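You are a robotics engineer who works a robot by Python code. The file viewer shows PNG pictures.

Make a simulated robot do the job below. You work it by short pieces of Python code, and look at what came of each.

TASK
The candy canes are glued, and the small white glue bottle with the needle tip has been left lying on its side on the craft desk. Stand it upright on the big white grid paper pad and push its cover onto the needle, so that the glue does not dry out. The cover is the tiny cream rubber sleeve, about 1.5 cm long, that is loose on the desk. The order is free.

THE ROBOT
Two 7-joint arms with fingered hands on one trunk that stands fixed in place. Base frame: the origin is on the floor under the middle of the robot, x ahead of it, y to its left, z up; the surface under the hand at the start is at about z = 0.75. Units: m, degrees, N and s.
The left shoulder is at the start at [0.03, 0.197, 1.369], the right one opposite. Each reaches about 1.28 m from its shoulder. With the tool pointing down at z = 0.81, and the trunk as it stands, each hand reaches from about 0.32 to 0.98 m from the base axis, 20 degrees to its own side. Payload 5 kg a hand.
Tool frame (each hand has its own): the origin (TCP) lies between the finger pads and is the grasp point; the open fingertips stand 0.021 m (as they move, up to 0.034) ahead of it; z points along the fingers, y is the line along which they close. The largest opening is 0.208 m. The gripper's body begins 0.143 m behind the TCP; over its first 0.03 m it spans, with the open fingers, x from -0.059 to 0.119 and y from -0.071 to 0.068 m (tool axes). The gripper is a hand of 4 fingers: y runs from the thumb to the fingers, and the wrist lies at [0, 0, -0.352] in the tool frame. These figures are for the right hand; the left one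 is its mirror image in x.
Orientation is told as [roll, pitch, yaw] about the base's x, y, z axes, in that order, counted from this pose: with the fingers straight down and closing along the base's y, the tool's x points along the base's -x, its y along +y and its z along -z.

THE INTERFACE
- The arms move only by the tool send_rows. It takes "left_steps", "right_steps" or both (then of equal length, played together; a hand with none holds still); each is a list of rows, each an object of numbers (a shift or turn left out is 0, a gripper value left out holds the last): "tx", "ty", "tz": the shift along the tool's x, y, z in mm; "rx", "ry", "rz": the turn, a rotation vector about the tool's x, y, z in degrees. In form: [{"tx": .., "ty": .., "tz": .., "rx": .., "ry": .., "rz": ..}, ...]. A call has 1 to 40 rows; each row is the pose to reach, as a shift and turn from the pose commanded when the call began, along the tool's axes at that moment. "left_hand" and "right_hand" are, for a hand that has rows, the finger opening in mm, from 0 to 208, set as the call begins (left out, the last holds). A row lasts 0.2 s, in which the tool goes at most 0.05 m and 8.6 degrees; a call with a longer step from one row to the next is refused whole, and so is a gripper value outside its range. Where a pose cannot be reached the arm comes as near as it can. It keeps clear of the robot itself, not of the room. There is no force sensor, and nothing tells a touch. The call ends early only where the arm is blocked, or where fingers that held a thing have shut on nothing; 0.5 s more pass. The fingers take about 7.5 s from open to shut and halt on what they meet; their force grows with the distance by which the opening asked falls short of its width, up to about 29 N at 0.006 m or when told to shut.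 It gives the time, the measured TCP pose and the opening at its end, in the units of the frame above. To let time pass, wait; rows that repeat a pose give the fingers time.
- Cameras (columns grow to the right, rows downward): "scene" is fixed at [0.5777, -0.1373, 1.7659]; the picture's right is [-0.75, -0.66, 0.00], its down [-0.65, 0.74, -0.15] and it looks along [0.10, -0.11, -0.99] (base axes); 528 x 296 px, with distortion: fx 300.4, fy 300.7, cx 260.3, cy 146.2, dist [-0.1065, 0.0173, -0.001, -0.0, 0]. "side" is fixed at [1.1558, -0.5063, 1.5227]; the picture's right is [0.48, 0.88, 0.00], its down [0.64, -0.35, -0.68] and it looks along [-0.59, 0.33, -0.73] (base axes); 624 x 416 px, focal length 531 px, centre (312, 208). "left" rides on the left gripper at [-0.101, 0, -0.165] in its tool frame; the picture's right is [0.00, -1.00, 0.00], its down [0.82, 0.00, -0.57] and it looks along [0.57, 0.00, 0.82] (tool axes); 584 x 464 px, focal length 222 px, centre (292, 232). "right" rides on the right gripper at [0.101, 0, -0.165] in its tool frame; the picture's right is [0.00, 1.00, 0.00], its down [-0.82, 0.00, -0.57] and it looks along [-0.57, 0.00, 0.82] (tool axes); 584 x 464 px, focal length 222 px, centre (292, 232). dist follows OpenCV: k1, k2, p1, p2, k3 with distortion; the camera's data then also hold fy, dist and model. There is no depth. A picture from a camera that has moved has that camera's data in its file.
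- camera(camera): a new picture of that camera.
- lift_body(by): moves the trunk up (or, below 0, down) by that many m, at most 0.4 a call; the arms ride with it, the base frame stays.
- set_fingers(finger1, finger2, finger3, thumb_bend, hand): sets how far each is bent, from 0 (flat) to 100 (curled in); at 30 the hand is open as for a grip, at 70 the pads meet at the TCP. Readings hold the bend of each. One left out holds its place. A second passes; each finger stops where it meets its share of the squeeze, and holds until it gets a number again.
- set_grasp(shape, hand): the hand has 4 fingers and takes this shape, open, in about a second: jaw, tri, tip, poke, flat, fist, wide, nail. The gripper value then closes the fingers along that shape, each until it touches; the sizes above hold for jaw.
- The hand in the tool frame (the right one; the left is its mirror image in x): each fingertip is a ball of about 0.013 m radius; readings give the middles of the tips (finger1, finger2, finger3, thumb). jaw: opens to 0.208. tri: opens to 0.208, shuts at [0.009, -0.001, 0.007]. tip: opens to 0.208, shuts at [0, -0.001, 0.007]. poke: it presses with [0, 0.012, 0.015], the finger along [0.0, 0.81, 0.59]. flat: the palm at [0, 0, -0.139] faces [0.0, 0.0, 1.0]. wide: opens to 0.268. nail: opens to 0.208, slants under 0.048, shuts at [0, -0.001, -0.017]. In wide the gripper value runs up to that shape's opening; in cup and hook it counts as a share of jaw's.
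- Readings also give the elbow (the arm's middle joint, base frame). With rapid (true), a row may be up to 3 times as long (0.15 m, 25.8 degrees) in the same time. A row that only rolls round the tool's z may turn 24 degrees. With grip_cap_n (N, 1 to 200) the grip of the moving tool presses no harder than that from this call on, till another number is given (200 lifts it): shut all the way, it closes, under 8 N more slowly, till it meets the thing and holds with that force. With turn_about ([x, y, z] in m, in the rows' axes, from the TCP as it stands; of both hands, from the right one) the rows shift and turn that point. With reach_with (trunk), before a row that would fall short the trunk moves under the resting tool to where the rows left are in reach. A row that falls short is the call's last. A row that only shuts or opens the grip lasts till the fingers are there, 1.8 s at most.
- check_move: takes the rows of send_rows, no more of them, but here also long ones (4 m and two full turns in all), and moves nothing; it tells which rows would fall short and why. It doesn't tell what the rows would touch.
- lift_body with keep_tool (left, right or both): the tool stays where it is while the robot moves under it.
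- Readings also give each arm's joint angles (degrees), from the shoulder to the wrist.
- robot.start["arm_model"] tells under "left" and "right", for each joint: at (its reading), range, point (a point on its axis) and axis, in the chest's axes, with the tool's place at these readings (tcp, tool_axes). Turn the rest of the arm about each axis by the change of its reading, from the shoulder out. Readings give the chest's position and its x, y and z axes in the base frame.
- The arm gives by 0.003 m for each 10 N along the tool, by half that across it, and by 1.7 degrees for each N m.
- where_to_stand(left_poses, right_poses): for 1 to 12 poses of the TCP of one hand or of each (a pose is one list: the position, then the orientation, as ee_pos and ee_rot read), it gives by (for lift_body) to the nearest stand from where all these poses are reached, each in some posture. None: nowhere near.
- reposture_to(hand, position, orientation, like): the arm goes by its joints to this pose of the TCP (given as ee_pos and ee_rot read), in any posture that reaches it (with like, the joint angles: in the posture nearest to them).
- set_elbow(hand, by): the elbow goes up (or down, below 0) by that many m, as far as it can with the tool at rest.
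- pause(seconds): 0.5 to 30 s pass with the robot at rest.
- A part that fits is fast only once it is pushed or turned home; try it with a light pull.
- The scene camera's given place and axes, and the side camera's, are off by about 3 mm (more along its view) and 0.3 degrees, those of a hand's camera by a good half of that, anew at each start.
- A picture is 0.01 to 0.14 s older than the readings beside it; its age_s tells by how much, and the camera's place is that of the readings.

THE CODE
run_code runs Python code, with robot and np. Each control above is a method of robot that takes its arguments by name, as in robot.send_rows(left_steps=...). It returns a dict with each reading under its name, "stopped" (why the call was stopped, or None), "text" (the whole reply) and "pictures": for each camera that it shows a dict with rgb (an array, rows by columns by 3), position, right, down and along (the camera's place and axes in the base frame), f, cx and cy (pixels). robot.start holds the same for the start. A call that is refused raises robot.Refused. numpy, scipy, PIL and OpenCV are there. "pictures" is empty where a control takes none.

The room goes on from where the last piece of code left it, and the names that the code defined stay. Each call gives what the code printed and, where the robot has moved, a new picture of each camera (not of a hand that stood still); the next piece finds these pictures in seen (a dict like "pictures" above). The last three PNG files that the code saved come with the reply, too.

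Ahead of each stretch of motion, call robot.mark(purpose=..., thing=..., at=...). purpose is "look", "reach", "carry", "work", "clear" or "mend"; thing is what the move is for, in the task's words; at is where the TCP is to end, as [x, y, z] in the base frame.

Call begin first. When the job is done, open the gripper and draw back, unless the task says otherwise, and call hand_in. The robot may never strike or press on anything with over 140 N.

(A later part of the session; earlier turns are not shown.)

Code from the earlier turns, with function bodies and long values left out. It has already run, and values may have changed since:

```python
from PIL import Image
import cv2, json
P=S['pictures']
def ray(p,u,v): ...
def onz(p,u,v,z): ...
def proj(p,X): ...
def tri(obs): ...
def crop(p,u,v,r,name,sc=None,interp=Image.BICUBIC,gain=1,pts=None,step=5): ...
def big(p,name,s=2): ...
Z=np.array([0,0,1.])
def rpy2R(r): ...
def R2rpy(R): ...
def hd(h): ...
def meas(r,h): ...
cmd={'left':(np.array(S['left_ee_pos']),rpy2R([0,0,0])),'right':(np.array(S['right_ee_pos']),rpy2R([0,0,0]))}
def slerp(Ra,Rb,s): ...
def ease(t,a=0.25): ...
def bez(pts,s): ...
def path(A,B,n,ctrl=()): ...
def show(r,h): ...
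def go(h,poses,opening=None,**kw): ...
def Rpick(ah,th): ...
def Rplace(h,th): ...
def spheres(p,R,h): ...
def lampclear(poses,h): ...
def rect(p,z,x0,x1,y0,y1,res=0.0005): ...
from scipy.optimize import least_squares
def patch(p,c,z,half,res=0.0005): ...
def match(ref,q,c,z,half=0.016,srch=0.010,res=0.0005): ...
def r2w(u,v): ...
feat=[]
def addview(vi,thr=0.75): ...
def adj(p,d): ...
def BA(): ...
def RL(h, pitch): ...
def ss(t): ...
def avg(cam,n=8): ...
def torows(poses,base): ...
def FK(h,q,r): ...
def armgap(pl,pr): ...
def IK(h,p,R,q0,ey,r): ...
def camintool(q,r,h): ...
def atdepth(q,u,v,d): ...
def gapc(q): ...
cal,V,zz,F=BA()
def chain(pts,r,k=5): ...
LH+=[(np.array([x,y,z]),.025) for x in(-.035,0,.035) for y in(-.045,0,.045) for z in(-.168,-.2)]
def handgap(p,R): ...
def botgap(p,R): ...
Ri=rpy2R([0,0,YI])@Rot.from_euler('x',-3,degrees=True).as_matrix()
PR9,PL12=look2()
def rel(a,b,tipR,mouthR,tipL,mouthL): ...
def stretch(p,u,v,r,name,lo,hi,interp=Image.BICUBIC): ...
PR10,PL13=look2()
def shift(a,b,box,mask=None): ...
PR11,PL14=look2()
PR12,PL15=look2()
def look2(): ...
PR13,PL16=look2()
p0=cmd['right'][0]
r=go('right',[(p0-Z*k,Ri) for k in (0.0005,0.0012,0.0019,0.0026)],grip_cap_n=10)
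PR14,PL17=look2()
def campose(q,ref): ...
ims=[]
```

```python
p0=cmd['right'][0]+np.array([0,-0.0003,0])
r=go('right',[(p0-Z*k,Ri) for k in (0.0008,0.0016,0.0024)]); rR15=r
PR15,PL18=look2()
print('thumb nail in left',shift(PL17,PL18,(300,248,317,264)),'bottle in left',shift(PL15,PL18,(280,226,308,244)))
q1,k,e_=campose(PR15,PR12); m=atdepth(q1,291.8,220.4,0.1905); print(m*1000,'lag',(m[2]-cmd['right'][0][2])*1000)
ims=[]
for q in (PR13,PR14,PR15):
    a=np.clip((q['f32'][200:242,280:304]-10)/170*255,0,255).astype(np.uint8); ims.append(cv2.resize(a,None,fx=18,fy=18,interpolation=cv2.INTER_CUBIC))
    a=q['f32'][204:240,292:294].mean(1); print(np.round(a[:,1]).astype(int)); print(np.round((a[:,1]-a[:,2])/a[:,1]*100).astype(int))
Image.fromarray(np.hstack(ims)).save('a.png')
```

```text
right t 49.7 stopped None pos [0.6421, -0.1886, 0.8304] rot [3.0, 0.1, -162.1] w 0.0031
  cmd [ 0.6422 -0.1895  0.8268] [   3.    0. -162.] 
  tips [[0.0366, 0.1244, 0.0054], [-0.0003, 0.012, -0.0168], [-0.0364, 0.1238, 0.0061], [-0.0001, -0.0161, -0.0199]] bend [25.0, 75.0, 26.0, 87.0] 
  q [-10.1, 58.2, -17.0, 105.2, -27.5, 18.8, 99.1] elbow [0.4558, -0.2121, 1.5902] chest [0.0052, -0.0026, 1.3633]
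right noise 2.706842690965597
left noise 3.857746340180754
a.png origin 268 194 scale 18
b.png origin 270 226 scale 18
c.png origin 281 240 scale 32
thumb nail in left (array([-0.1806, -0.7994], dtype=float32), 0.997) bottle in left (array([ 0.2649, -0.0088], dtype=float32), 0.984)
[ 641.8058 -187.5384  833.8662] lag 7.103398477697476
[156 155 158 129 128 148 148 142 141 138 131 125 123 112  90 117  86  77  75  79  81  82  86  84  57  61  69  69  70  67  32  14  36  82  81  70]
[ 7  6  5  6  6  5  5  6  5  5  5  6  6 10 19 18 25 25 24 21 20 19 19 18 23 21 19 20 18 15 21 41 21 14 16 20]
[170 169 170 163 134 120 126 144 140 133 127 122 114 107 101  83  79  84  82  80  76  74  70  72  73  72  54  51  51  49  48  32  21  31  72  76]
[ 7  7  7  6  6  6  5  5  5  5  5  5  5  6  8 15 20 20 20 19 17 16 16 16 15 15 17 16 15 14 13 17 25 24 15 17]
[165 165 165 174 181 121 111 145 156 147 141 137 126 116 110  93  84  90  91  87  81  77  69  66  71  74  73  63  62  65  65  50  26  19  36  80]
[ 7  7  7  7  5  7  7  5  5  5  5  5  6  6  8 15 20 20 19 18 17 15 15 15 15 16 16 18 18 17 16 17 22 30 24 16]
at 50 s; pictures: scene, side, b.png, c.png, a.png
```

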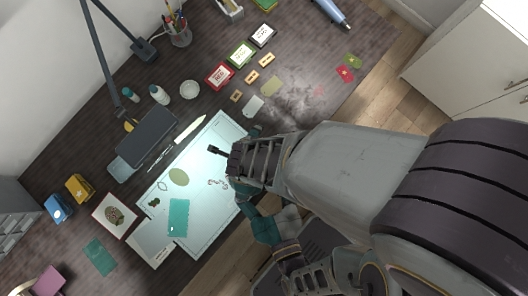

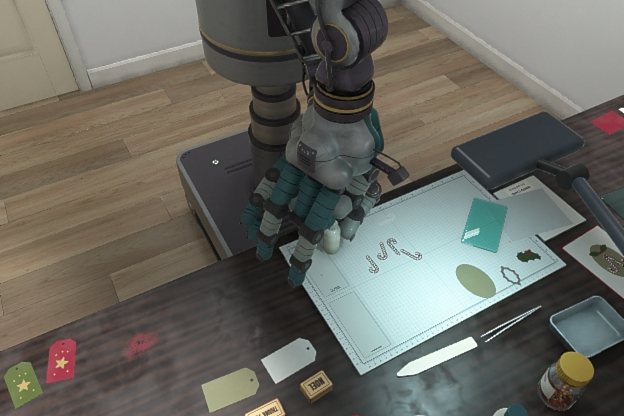

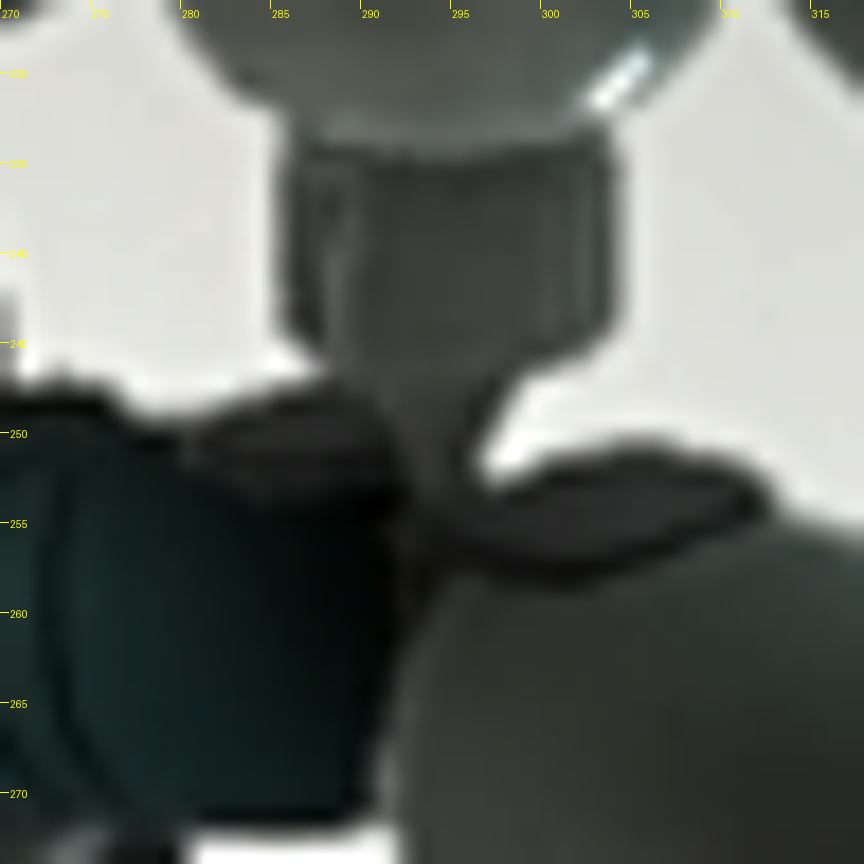

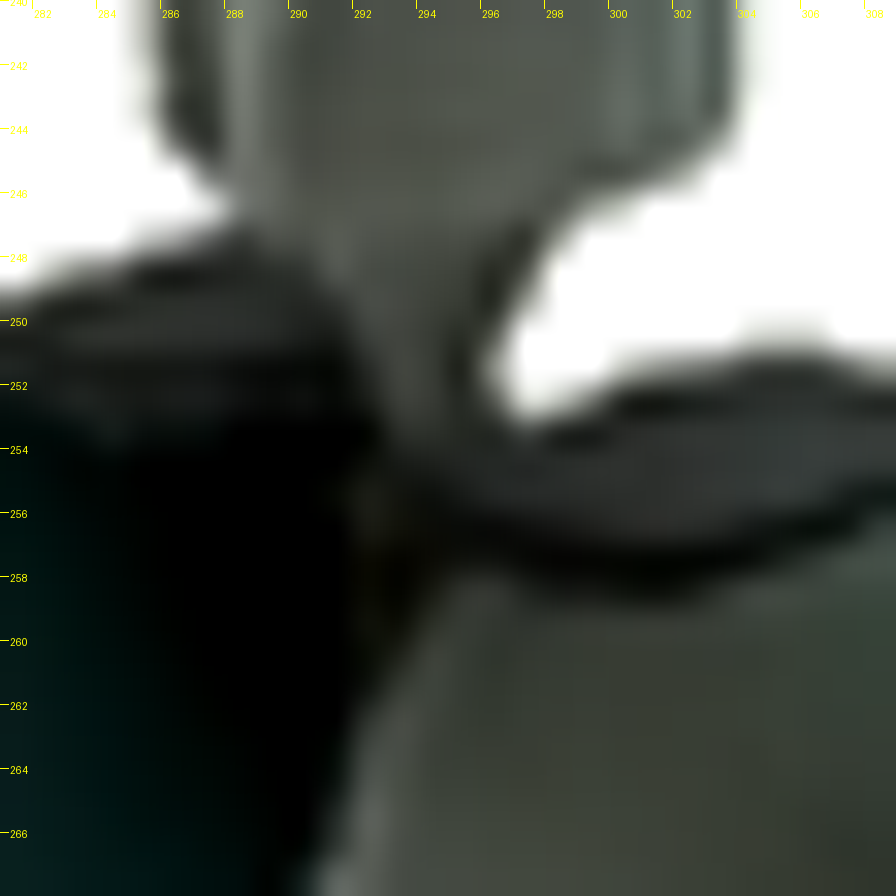

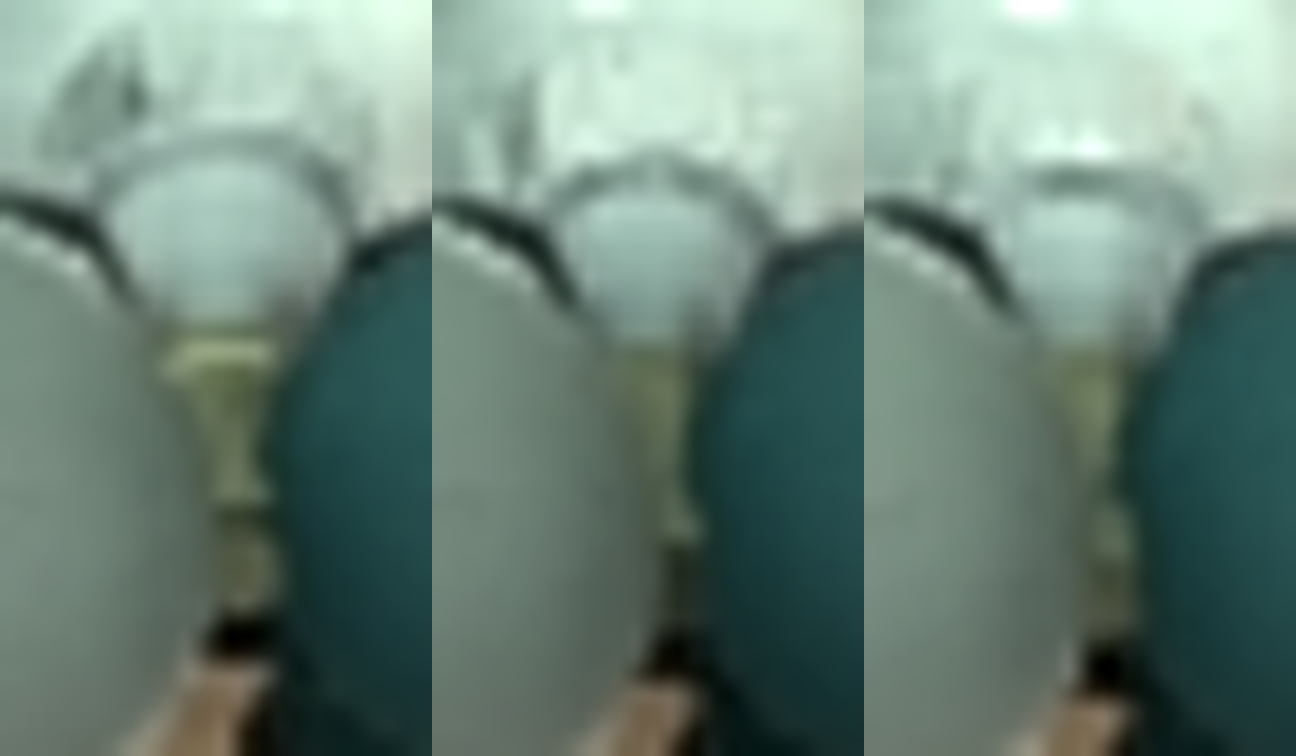

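```python
p0=cmd['right'][0]
robot.mark(purpose='work',thing='cover (light pull to check the fit)',at=[float(v) for v in p0+Z*0.0075])
def rep(q):
    q1,k,e_=campose(q,PR12); m=atdepth(q1,291.8,220.4,0.1905); print(m*1000,'lag',(m[2]-cmd['right'][0][2])*1000)
def strip(qs,name):
    ims=[]
    for q in qs:
        a=np.clip((q['f32'][200:242,280:304]-10)/170*255,0,255).astype(np.uint8); ims.append(cv2.resize(a,None,fx=18,fy=18,interpolation=cv2.INTER_CUBIC))
        a=q['f32'][204:240,292:294].mean(1); print(np.round(a[:,1]).astype(int)); print(np.round((a[:,1]-a[:,2])/a[:,1]*100).astype(int))
    Image.fromarray(np.hstack(ims)).save(name)
def stripL(qs,name):
    Image.fromarray(np.hstack([cv2.resize((np.clip((q['f32'][236:278,282:306])/200,0,1)**0.6*255).astype(np.uint8),None,fx=18,fy=18,interpolation=cv2.INTER_CUBIC) for q in qs])).save(name)
r=go('right',[(p0+Z*k,Ri) for k in (0.0015,0.003,0.0042)])
r=go('right',[(p0+Z*k,Ri) for k in (0.0044,0.0046,0.0048)],grip_cap_n=1.5)
PR16=avg('right',8);PL19=avg('left',16);rep(PR16)
r=go('right',[(p0+Z*k,Ri) for k in (0.0057,0.0066,0.0075)])
PR17=avg('right',8);PL20=avg('left',16);rep(PR17)
strip((PR15,PR16,PR17),'a.png');stripL((PL16,PL19,PL20),'b.png')
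```

```text
right t 50.3 stopped None pos [0.6414, -0.19, 0.8306] rot [3.1, 0.0, -162.1] w 0.003
  cmd [ 0.6422 -0.1895  0.831 ] [   3.    0. -162.] 
  tips [[0.0366, 0.1244, 0.0054], [-0.0003, 0.012, -0.0168], [-0.0364, 0.1238, 0.0061], [-0.0001, -0.0161, -0.0199]] bend [25.0, 75.0, 26.0, 87.0] 
  q [-9.5, 58.0, -16.2, 105.2, -29.6, 19.2, 100.8] elbow [0.4555, -0.216, 1.5906] chest [0.0054, -0.0028, 1.3635]
right t 51.4 stopped None pos [0.6411, -0.1889, 0.8336] rot [3.0, 0.1, -162.1] w 0.0022
  cmd [ 0.6422 -0.1895  0.8316] [   3.    0. -162.] 
  tips [[0.0368, 0.1438, -0.0046], [-0.0006, 0.0125, -0.0164], [-0.0368, 0.144, -0.0043], [0.0003, -0.0186, -0.0188]] bend [13.0, 74.0, 13.0, 60.0] 
  q [-9.5, 57.8, -16.2, 105.4, -29.6, 19.2, 100.8] elbow [0.452, -0.216, 1.5898] chest [0.0055, -0.0027, 1.3635]
right noise 2.605587549654491
left noise 1.458411188588994
[ 640.9934 -187.8802  835.5872] lag 4.024443396796196
right t 52.3 stopped None pos [0.642, -0.19, 0.8363] rot [3.0, 0.0, -162.1] w 0.0016
  cmd [ 0.6422 -0.1895  0.8343] [   3.    0. -162.] 
  tips [[0.0372, 0.155, -0.0106], [0.0, 0.0132, -0.0153], [-0.037, 0.1542, -0.0121], [-0.0003, -0.0173, -0.0185]] bend [6.0, 74.0, 7.0, 60.0] 
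  q [-9.5, 57.5, -16.2, 105.5, -29.5, 19.4, 100.6] elbow [0.4512, -0.2193, 1.5935] chest [0.0056, -0.0028, 1.3634]
right noise 1.2327641880827704
left noise 1.62102340702146
[ 641.1182 -188.5455  837.5377] lag 3.2749261630260484
[165 165 165 174 181 121 111 145 156 147 141 137 126 116 110  93  84  90  91  87  81  77  69  66  71  74  73  63  62  65  65  50  26  19  36  80]
[ 7  7  7  7  5  7  7  5  5  5  5  5  6  6  8 15 20 20 19 18 17 15 15 15 15 16 16 18 18 17 16 17 22 30 24 16]
[171 173 158 134 123 130 150 146 141 141 133 126 119 107 101 121  99  91  90  87  86  84  82  79  70  68  72  74  75  73  31  13  19  51  81  71]
[ 7  7  7  6  6  6  5  5  5  5  6  6  8 13 20 20 25 26 25 24 23 23 22 21 23 22 21 21 20 16 27 43 33 19 16 19]
[156 159 154 154 152 155 152 148 144 140 136 131 123 104  84 108 112 108 103 101  97  95  95  98  92  78  78  80  68  30  17  18  43  76  64  40]
[ 7  6  5  5  5  5  6  6  6  6  6  8 11 18 27 23 23 24 25 24 25 24 24 22 23 25 22 19 17 25 28 26 18 14 17 24]
at 52 s; pictures: scene, right, side, a.png, b.png
```

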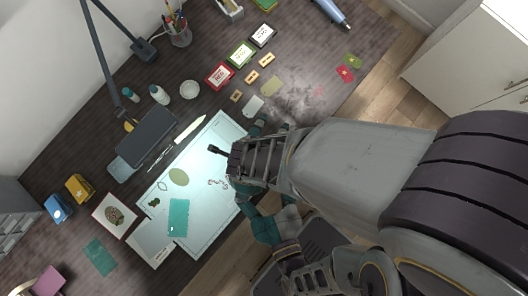

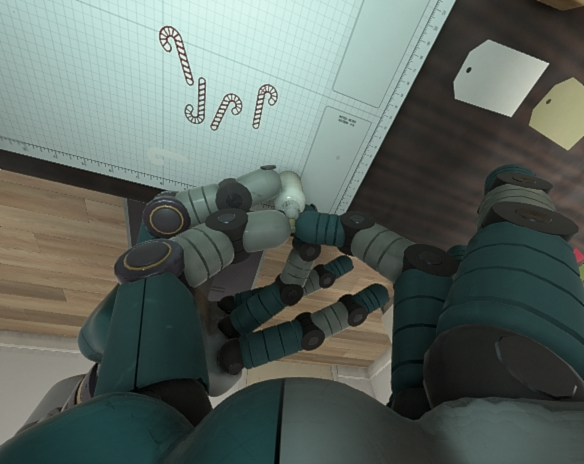

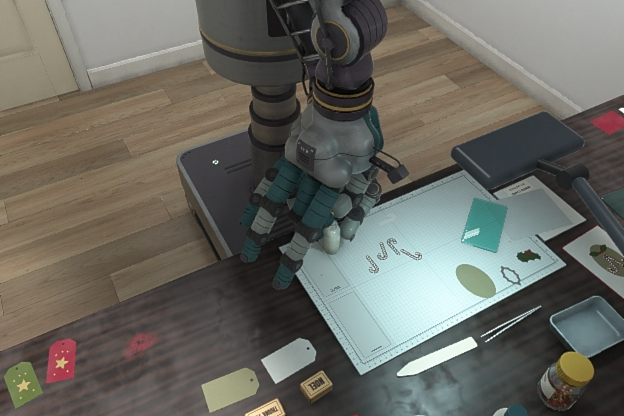

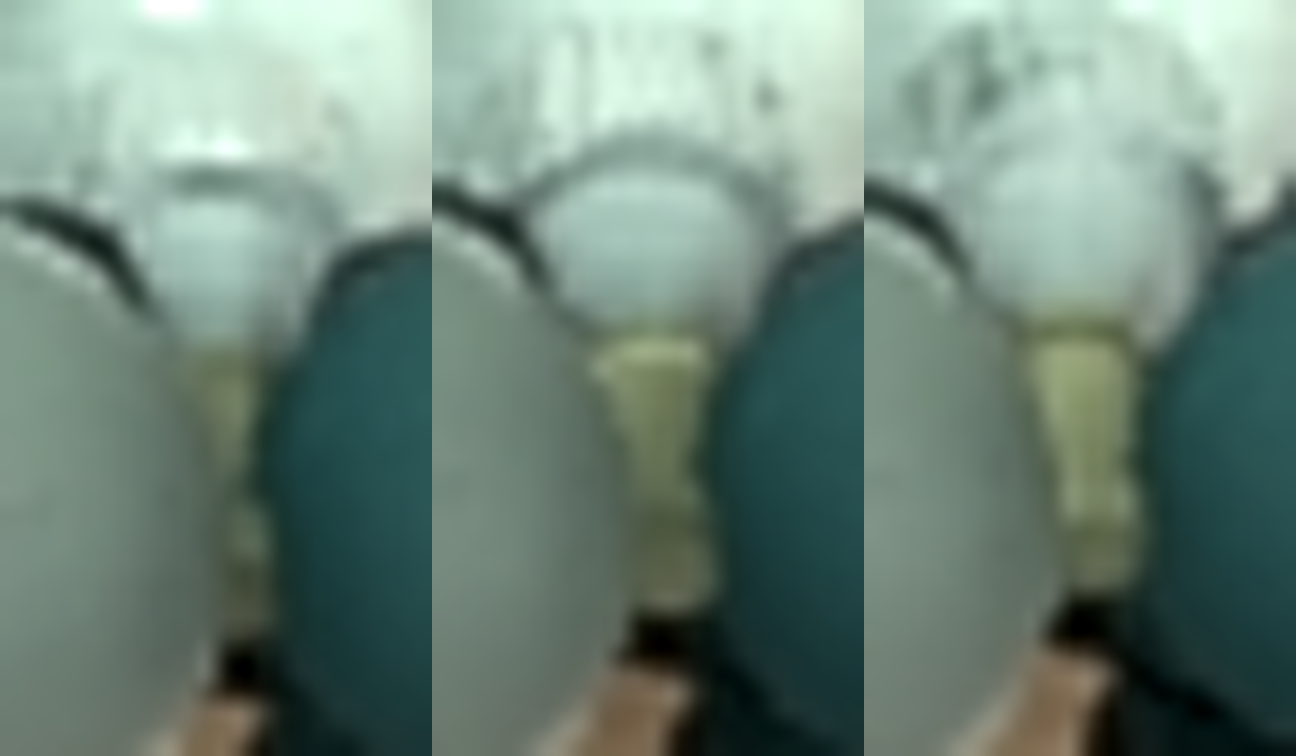

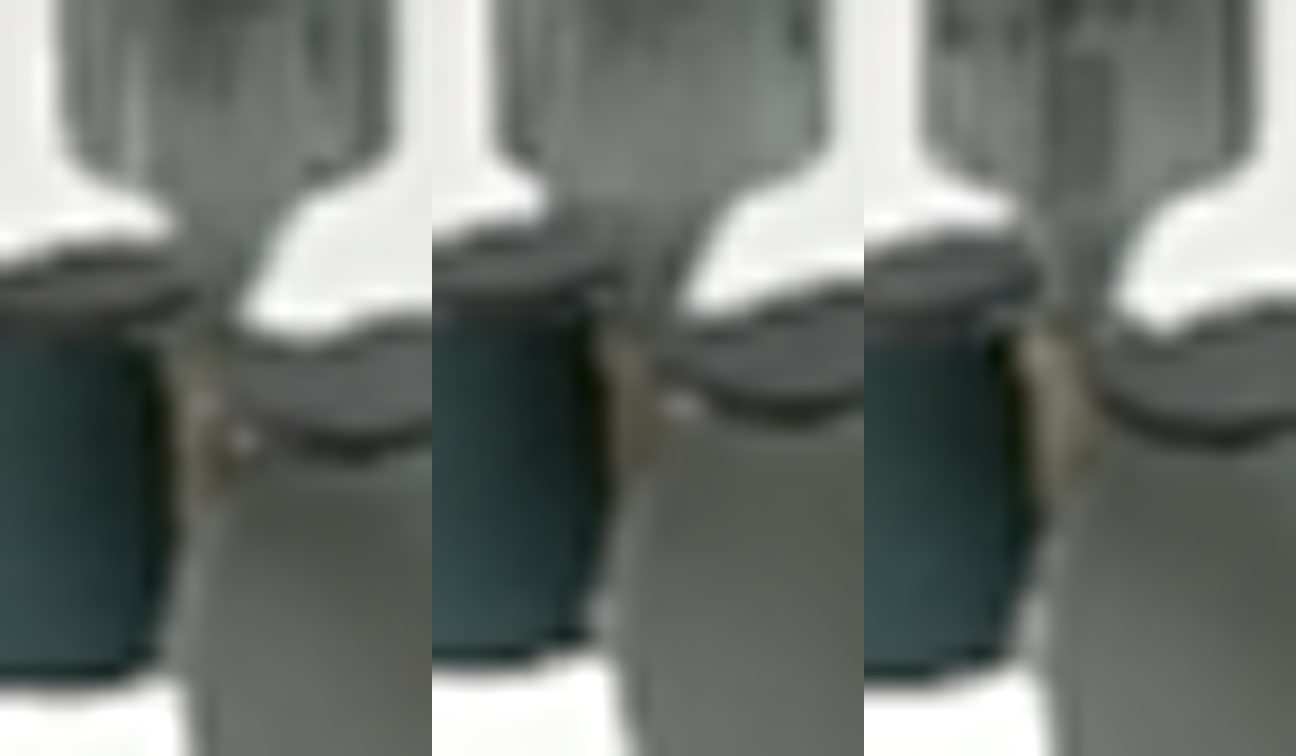

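```python
p0=cmd['right'][0]
r=go('right',[(p0+Z*k,Ri) for k in (0.0008,0.0017,0.0025)])
PR18=avg('right',8);PL21=avg('left',16);rep(PR18)
strip((PR16,PR17,PR18),'a.png');stripL((PL19,PL20,PL21),'b.png')
print('thumb nail in left',shift(PL20,PL21,(300,250,317,266)),'bottle in left',shift(PL20,PL21,(280,226,308,244)))
```

```text
right t 53.1 stopped None pos [0.6404, -0.1898, 0.8356] rot [3.0, 0.0, -162.1] w 0.0012
  cmd [ 0.6422 -0.1895  0.8368] [   3.    0. -162.] 
  tips [[0.0375, 0.1552, -0.0118], [0.0, 0.0132, -0.0153], [-0.037, 0.1542, -0.0121], [-0.0003, -0.0173, -0.0185]] bend [6.0, 74.0, 7.0, 60.0] 
  q [-9.6, 57.4, -16.2, 105.6, -29.5, 19.4, 100.7] elbow [0.4523, -0.2159, 1.5956] chest [0.0057, -0.0028, 1.3635]
right noise 2.724509566947088
left noise 4.428140344143988
[ 640.7996 -188.3712  838.4704] lag 1.7076231882475756
[171 173 158 134 123 130 150 146 141 141 133 126 119 107 101 121  99  91  90  87  86  84  82  79  70  68  72  74  75  73  31  13  19  51  81  71]
[ 7  7  7  6  6  6  5  5  5  5  6  6  8 13 20 20 25 26 25 24 23 23 22 21 23 22 21 21 20 16 27 43 33 19 16 19]
[156 159 154 154 152 155 152 148 144 140 136 131 123 104  84 108 112 108 103 101  97  95  95  98  92  78  78  80  68  30  17  18  43  76  64  40]
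[ 7  6  5  5  5  5  6  6  6  6  6  8 11 18 27 23 23 24 25 24 25 24 24 22 23 25 22 19 17 25 28 26 18 14 17 24]
[164 172 149 144 146 152 144 141 135 128 123 119 104  95  94 100 103 102 102 101  98  96 101 105  80  70  72  69  45  19  12  30  73  70  52  39]
[ 6  5  5  5  5  5  6  6  6  6  7  9 15 21 25 25 25 25 25 24 24 24 22 20 23 23 21 18 20 31 44 24 15 17 20 23]
thumb nail in left (array([0.3545, 0.8516], dtype=float32), 0.998) bottle in left (array([0.006 , 0.2061], dtype=float32), 0.988)
at 53 s; pictures: scene, side, a.png, b.png
```

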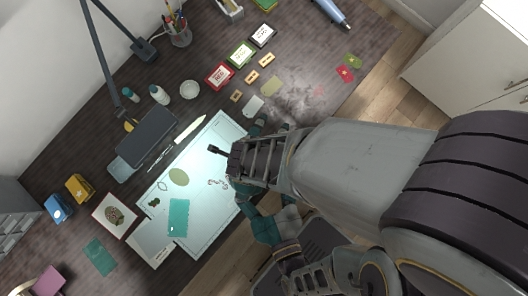

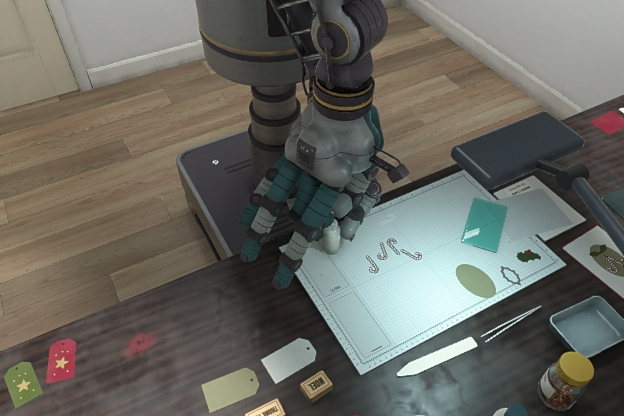

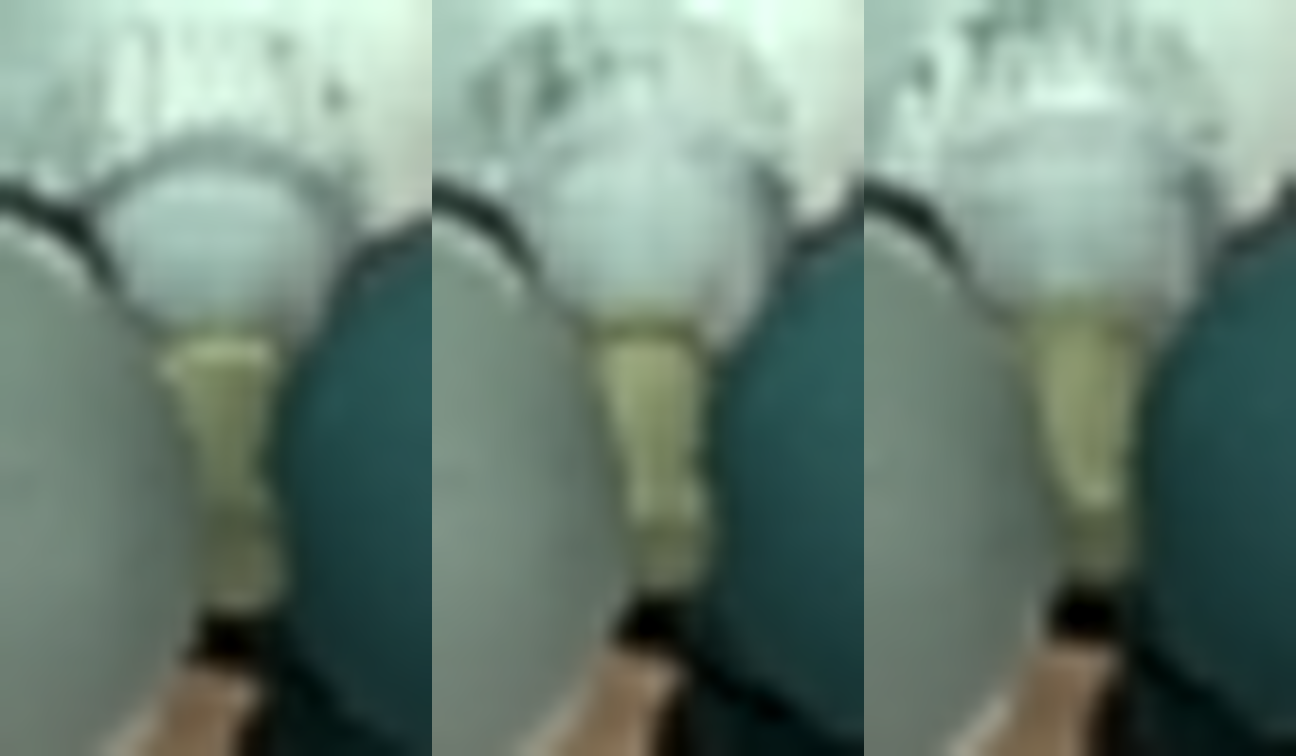

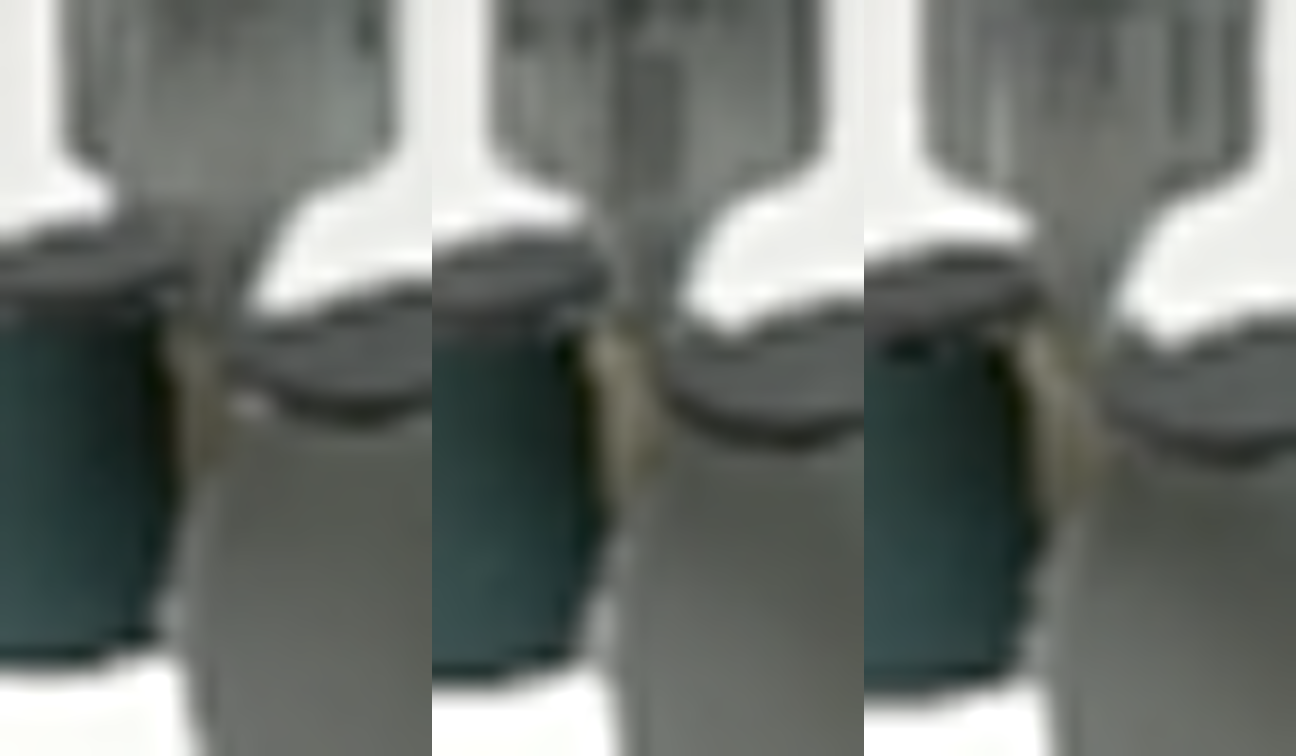

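```python
def gap2(dy):
    RH2=chain([[0,-.018-dy,-.019],[0,-.05-dy,-.03]],.017)+chain([[0,-.05-dy,-.03],[0,-.088-dy*.8,-.06]],.017)+[(np.array([0,-.088-dy*.8,-.06]),.024)]
    p,R=cmd['right'];pl0,Rl=cmd['left']
    return min((round(np.linalg.norm(p+R@c-pl0-Rl@c2)-r-r2,4),tuple(c),tuple(c2)) for c,r in RH2 for c2,r2 in LH)
print(gap2(0),gap2(0.01))
robot.mark(purpose='clear',thing='cover',at=[0.68,-0.43,0.99])
r=go('right',[cmd['right']],opening=21)
PR19=avg('right',8);PL22=avg('left',16);rep(PR19)
crop(PR19,292,218,24,'a.png',gain=1.3); crop(PL22,294,254,24,'b.png',gain=1.8)
```

```text
(np.float64(0.014), (np.float64(0.0), np.float64(-0.05), np.float64(-0.03)), (np.float64(0.0), np.float64(-0.0555), np.float64(-0.035))) (np.float64(0.0106), (np.float64(0.0), np.float64(-0.060000000000000005), np.float64(-0.03)), (np.float64(0.0), np.float64(-0.063), np.float64(-0.045)))
right t 54.8 stopped None pos [0.6418, -0.1891, 0.837] rot [3.0, 0.0, -162.1] w 0.0207
  cmd [ 0.6422 -0.1895  0.8368] [   3.    0. -162.] 
  tips [[0.037, 0.1632, -0.019], [0.0, 0.0229, -0.0159], [-0.0372, 0.1606, -0.0179], [0.0003, -0.0258, -0.0183]] bend [0.0, 71.0, 1.0, 57.0] 
  q [-9.5, 57.4, -16.1, 105.5, -29.5, 19.6, 100.6] elbow [0.4512, -0.2186, 1.598] chest [0.0057, -0.0027, 1.3635]
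right noise 3.4384513699401356
left noise 3.5410247121848952
[ 641.372  -188.2469  839.3563] lag 2.5935603007674057
a.png origin 268 194 scale 18
b.png origin 270 230 scale 18
at 55 s; pictures: scene, right, side, a.png, b.png
```

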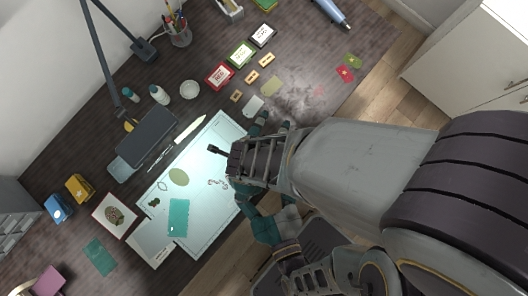

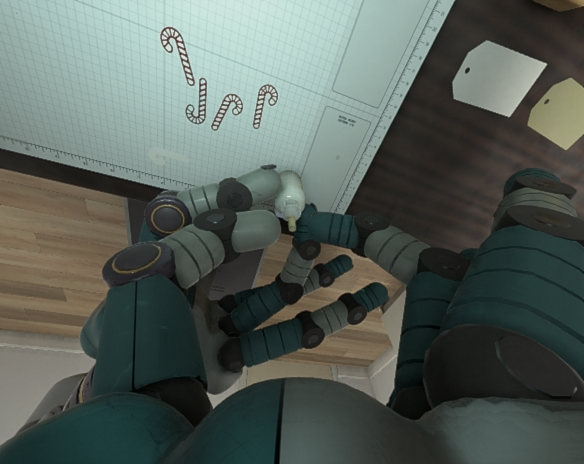

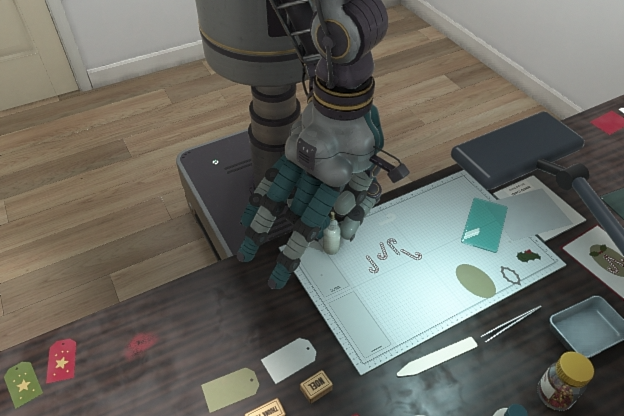

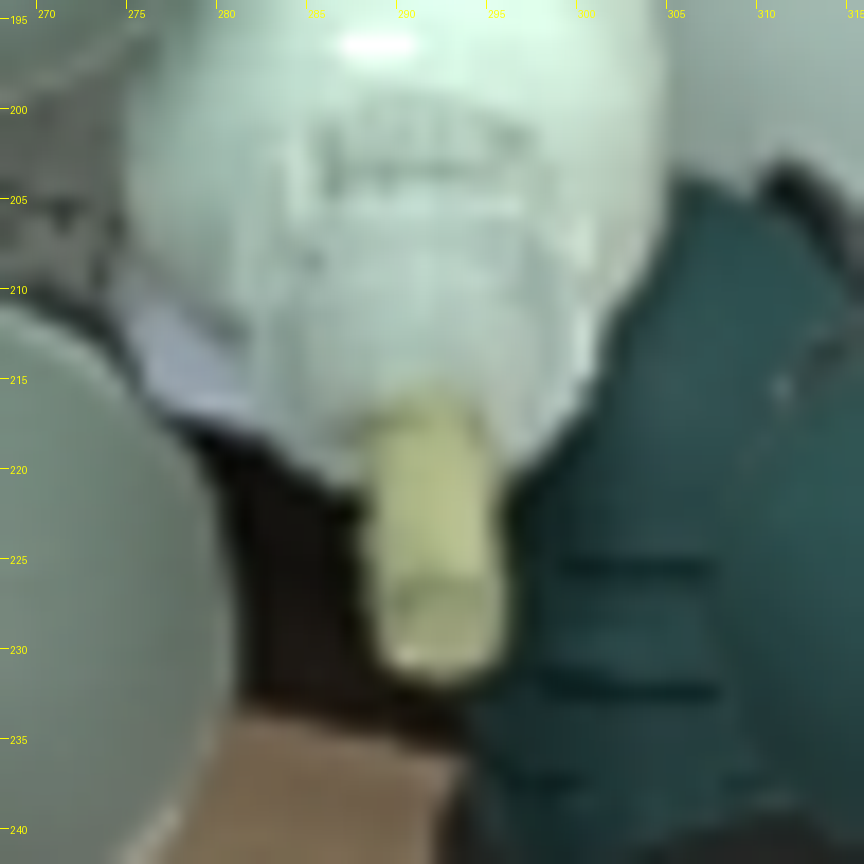

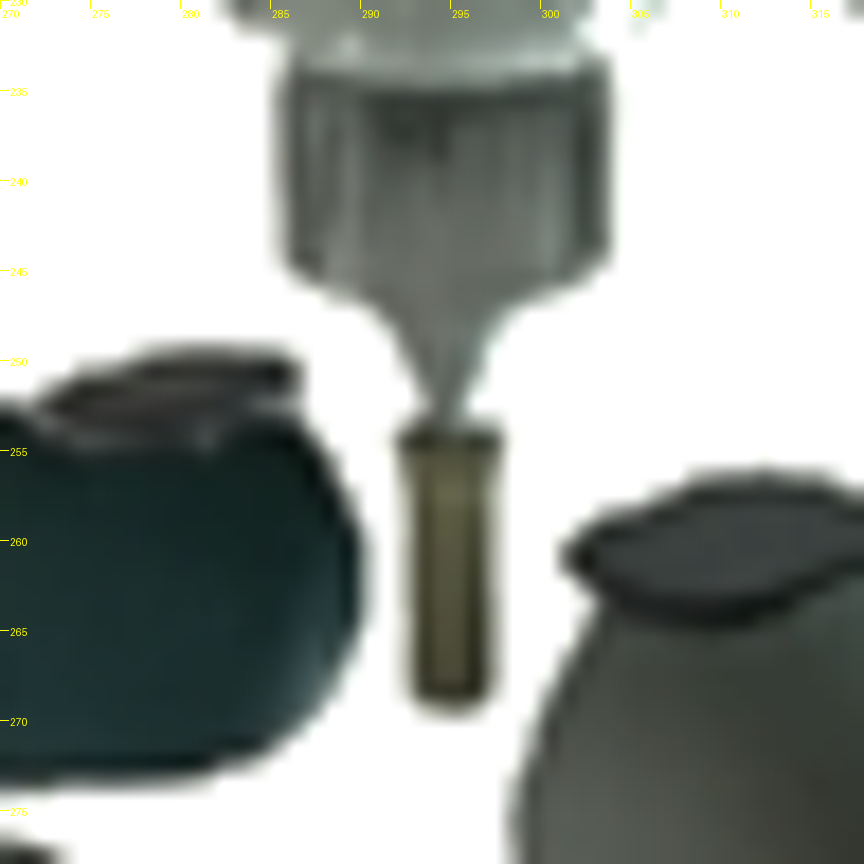

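```python
p0=cmd['right'][0]; e=np.array([0.67,-0.43,0.99]); n=16
poses=[(bez([p0,p0+Z*0.10,p0+Z*0.16,e],ease(i/n)),Ri) for i in range(1,n+1)]
print(np.array([p-p0 for p,R in poses[:7]]),lampclear(poses,'right').min(),min(handgap(*x) for x in poses))
c=robot.check_move(right_steps=torows(poses,cmd['right'])); print(c['text'])
assert c['text'].startswith('every row')
robot.mark(purpose='clear',thing='cover',at=[float(v) for v in e])
r=go('right',poses,opening=100)
pl0,Rl=cmd['left']; eL=pl0-hd(-29)*0.075+Z*0.16
robot.mark(purpose='clear',thing='glue bottle',at=[float(v) for v in eL])
r=go('left',[cmd['left']],opening=62)
PL23=avg('left',8); crop(PL23,294,215,65,'a.png',gain=1.4,step=10)
n=12
posesL=[(bez([pl0,pl0-hd(-29)*0.07+Z*0.04,eL],ease(i/n)),Rl) for i in range(1,n+1)]
print(robot.check_move(left_steps=torows(posesL,cmd['left']))['text'])
```

```text
[[ 0.     -0.      0.0031]
 [ 0.     -0.      0.0123]
 [ 0.     -0.0002  0.027 ]
 [ 0.0001 -0.0011  0.0465]
 [ 0.0004 -0.0038  0.0671]
 [ 0.001  -0.0089  0.0857]
 [ 0.002  -0.0174  0.1022]] 0.05144402335351825 0.011896607401832529
every row is in reach
right fingertips at the last pose, as now bent (base frame): [[0.754, -0.573, 1.017], [0.676, -0.451, 1.007], [0.683, -0.593, 1.015], [0.66, -0.404, 1.006]]
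right t 58.6 stopped None pos [0.6683, -0.4306, 0.9877] rot [2.9, 0.0, -162.1] w 0.0992
  cmd [ 0.67 -0.43  0.99] [   3.    0. -162.] 
  tips [[0.037, 0.1632, -0.019], [-0.0002, 0.0628, 0.0082], [-0.037, 0.1642, -0.0202], [-0.0001, -0.0652, 0.0046]] bend [0.0, 51.0, 0.0, 51.0] 
  q [10.9, 38.6, -10.0, 99.0, -25.6, 37.2, 73.3] elbow [0.354, -0.38, 1.6655] chest [0.005, -0.0024, 1.3632]
left t 60.3 stopped None pos [0.6295, -0.1856, 0.8025] rot [-3.4, 70.0, 147.8] w 0.0607
  cmd [ 0.6308 -0.187   0.8011] [ -3.3302  69.8685 147.8718] 
  tips [[-0.0373, 0.1591, -0.015], [-0.0002, 0.0428, 0.0089], [0.0372, 0.1618, -0.0171], [-0.0006, -0.047, 0.0061]] bend [1.0, 58.0, 1.0, 58.0] 
  q [-50.7, 103.3, -25.5, 113.2, -163.8, 85.6, 108.1] elbow [0.3351, -0.173, 1.3401] chest [0.005, -0.0025, 1.3632]
left noise 1.378041473436195
a.png origin 229 150 scale 6
every row is in reach
left fingertips at the last pose, as now bent (base frame): [[0.463, -0.276, 0.93], [0.551, -0.191, 0.959], [0.484, -0.29, 1.0], [0.592, -0.111, 0.961]]
at 60 s; pictures: scene, right, left, side, a.png
```

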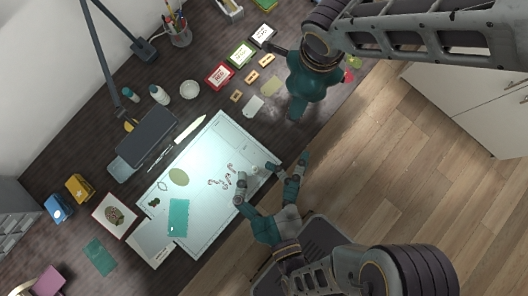

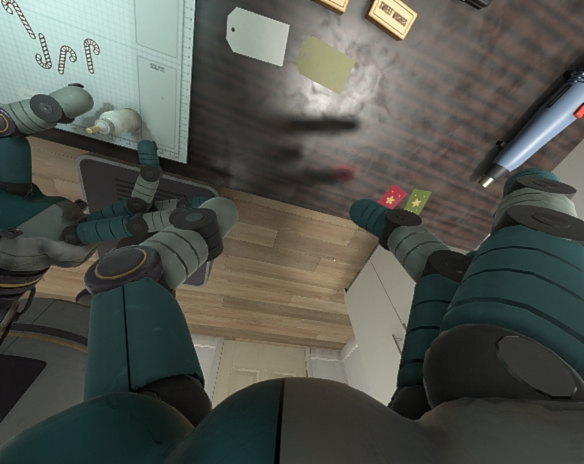

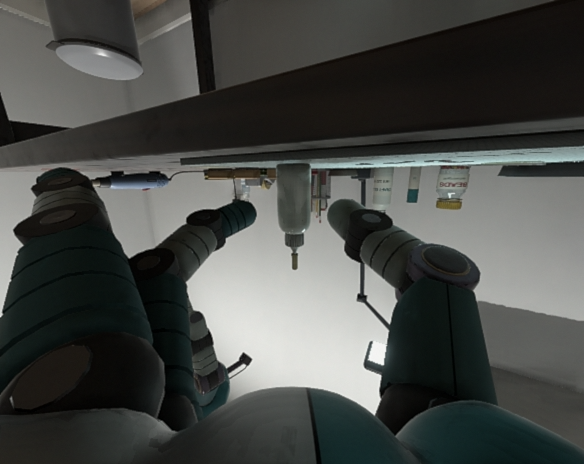

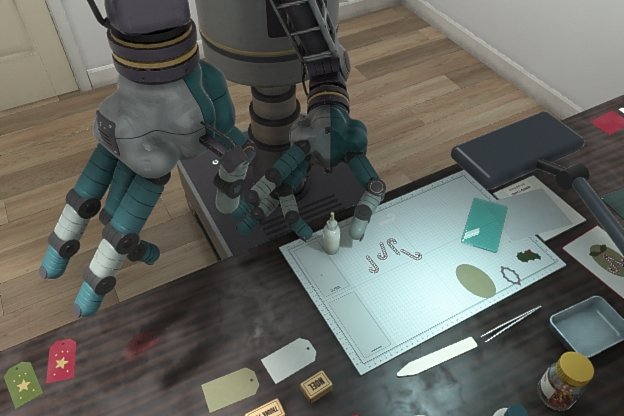

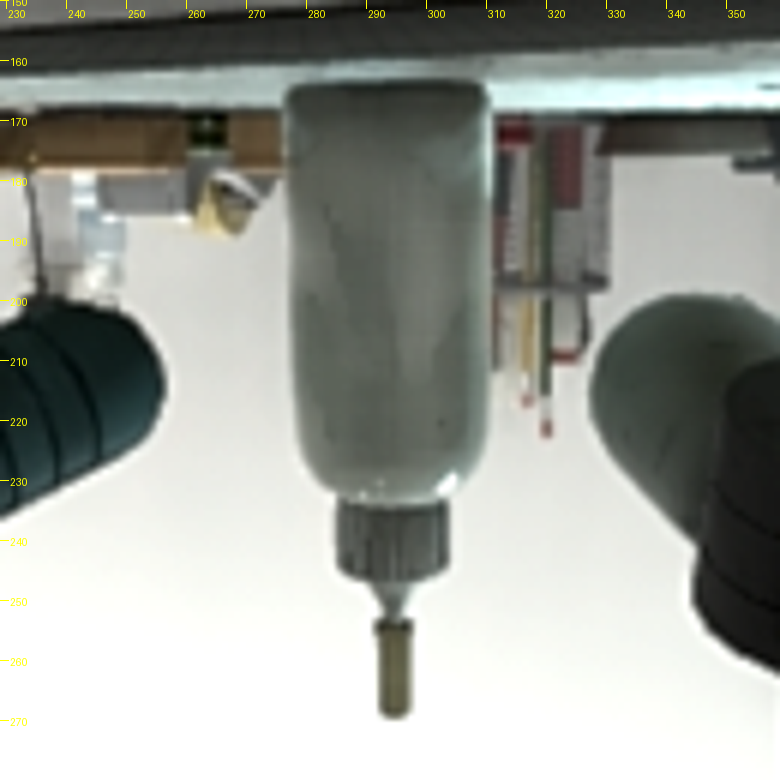

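```python
r=go('left',posesL,opening=120)
PSe=avg('side',3);PLe=avg('left',4)
crop(PSe,333,232,32,'a.png',gain=1.1)
Image.fromarray(np.hstack([P['side']['rgb'],PSe['rgb']])).save('b.png')
Image.fromarray(np.vstack([P['scene']['rgb'],robot.camera(camera='scene')['pictures']['scene']['rgb']])).resize((1056,1184),Image.BICUBIC).save('c.png')
```

```text
left t 63.0 stopped None pos [0.5656, -0.1507, 0.9631] rot [-3.3, 69.6, 147.9] w 0.1192
  cmd [ 0.5652 -0.1507  0.9611] [ -3.3302  69.8685 147.8718] 
  tips [[-0.037, 0.1596, -0.0156], [0.0002, 0.0729, 0.0084], [0.037, 0.1645, -0.0207], [-0.0005, -0.0752, 0.0053]] bend [1.0, 47.0, 0.0, 48.0] 
  q [-61.3, 88.8, -28.0, 138.1, -163.8, 90.9, 114.5] elbow [0.2776, -0.1987, 1.4783] chest [0.0046, -0.0024, 1.363]
side noise 1.0925244846055613
left noise 2.8964496205190144
a.png origin 301 200 scale 14
at 63 s; pictures: scene, left, side, a.png, b.png, c.png
```

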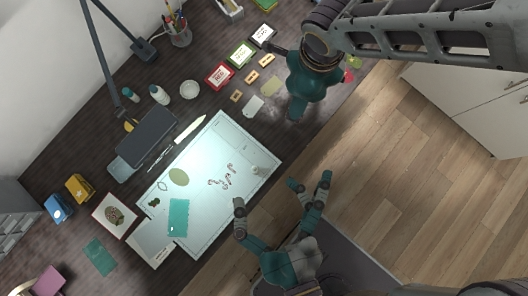

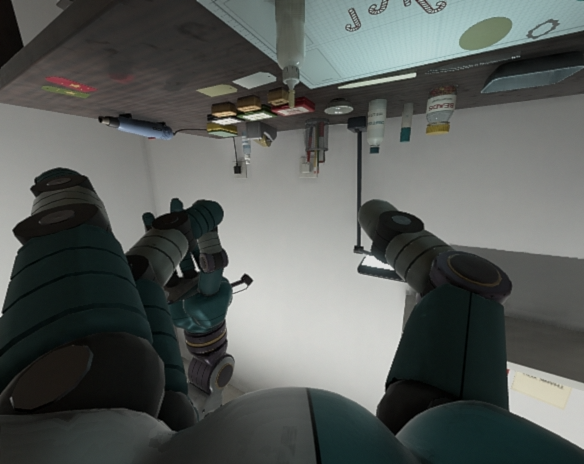

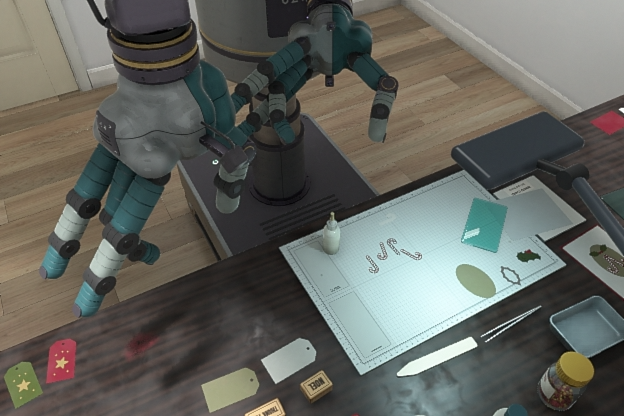

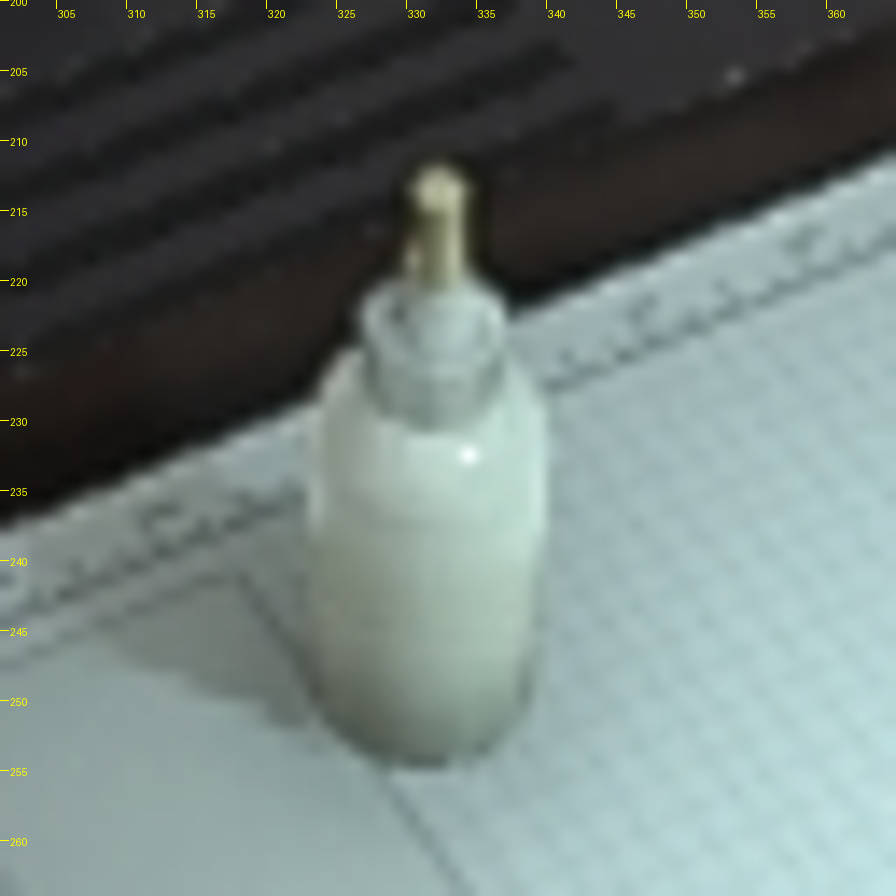

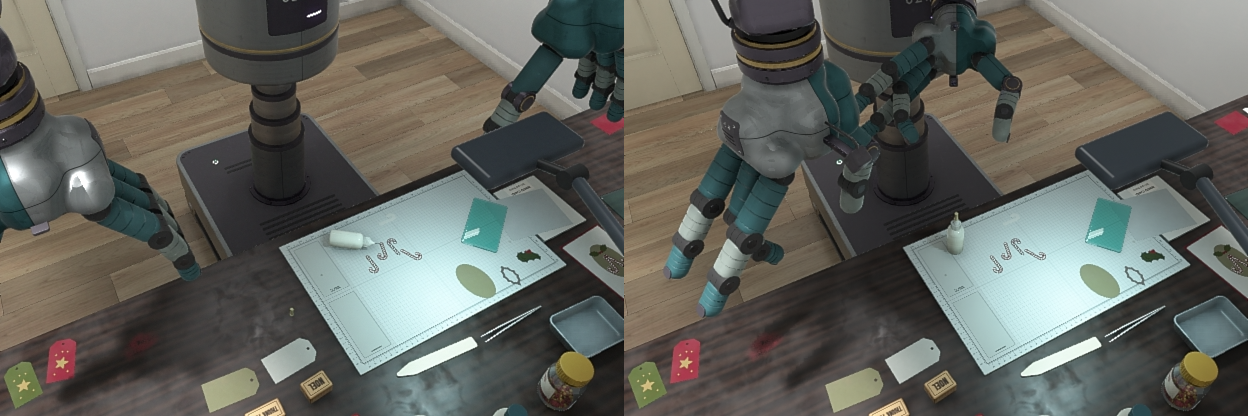

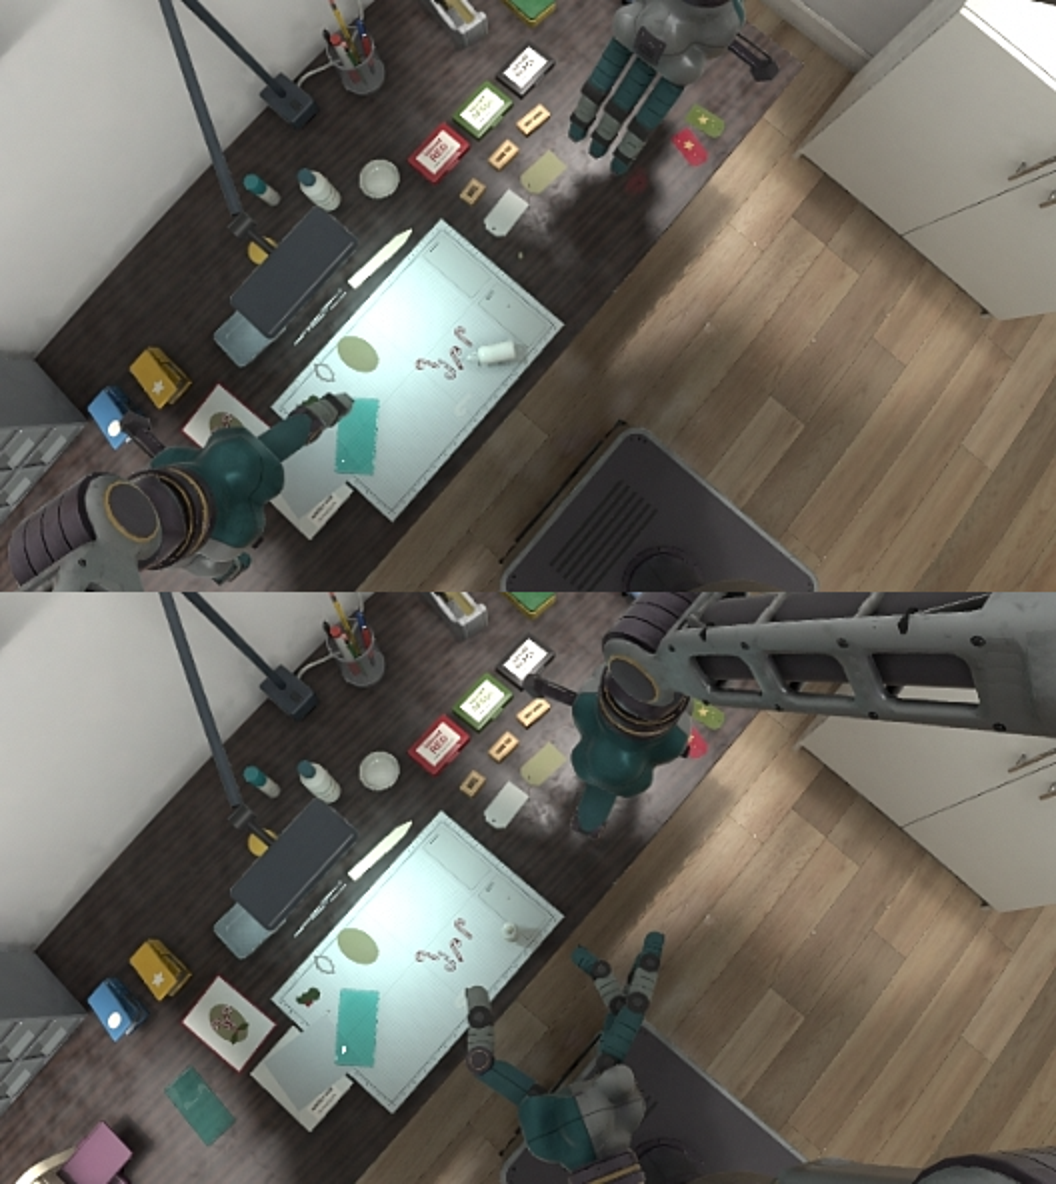

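Request:
hand_in()

```text
Handed in.
```

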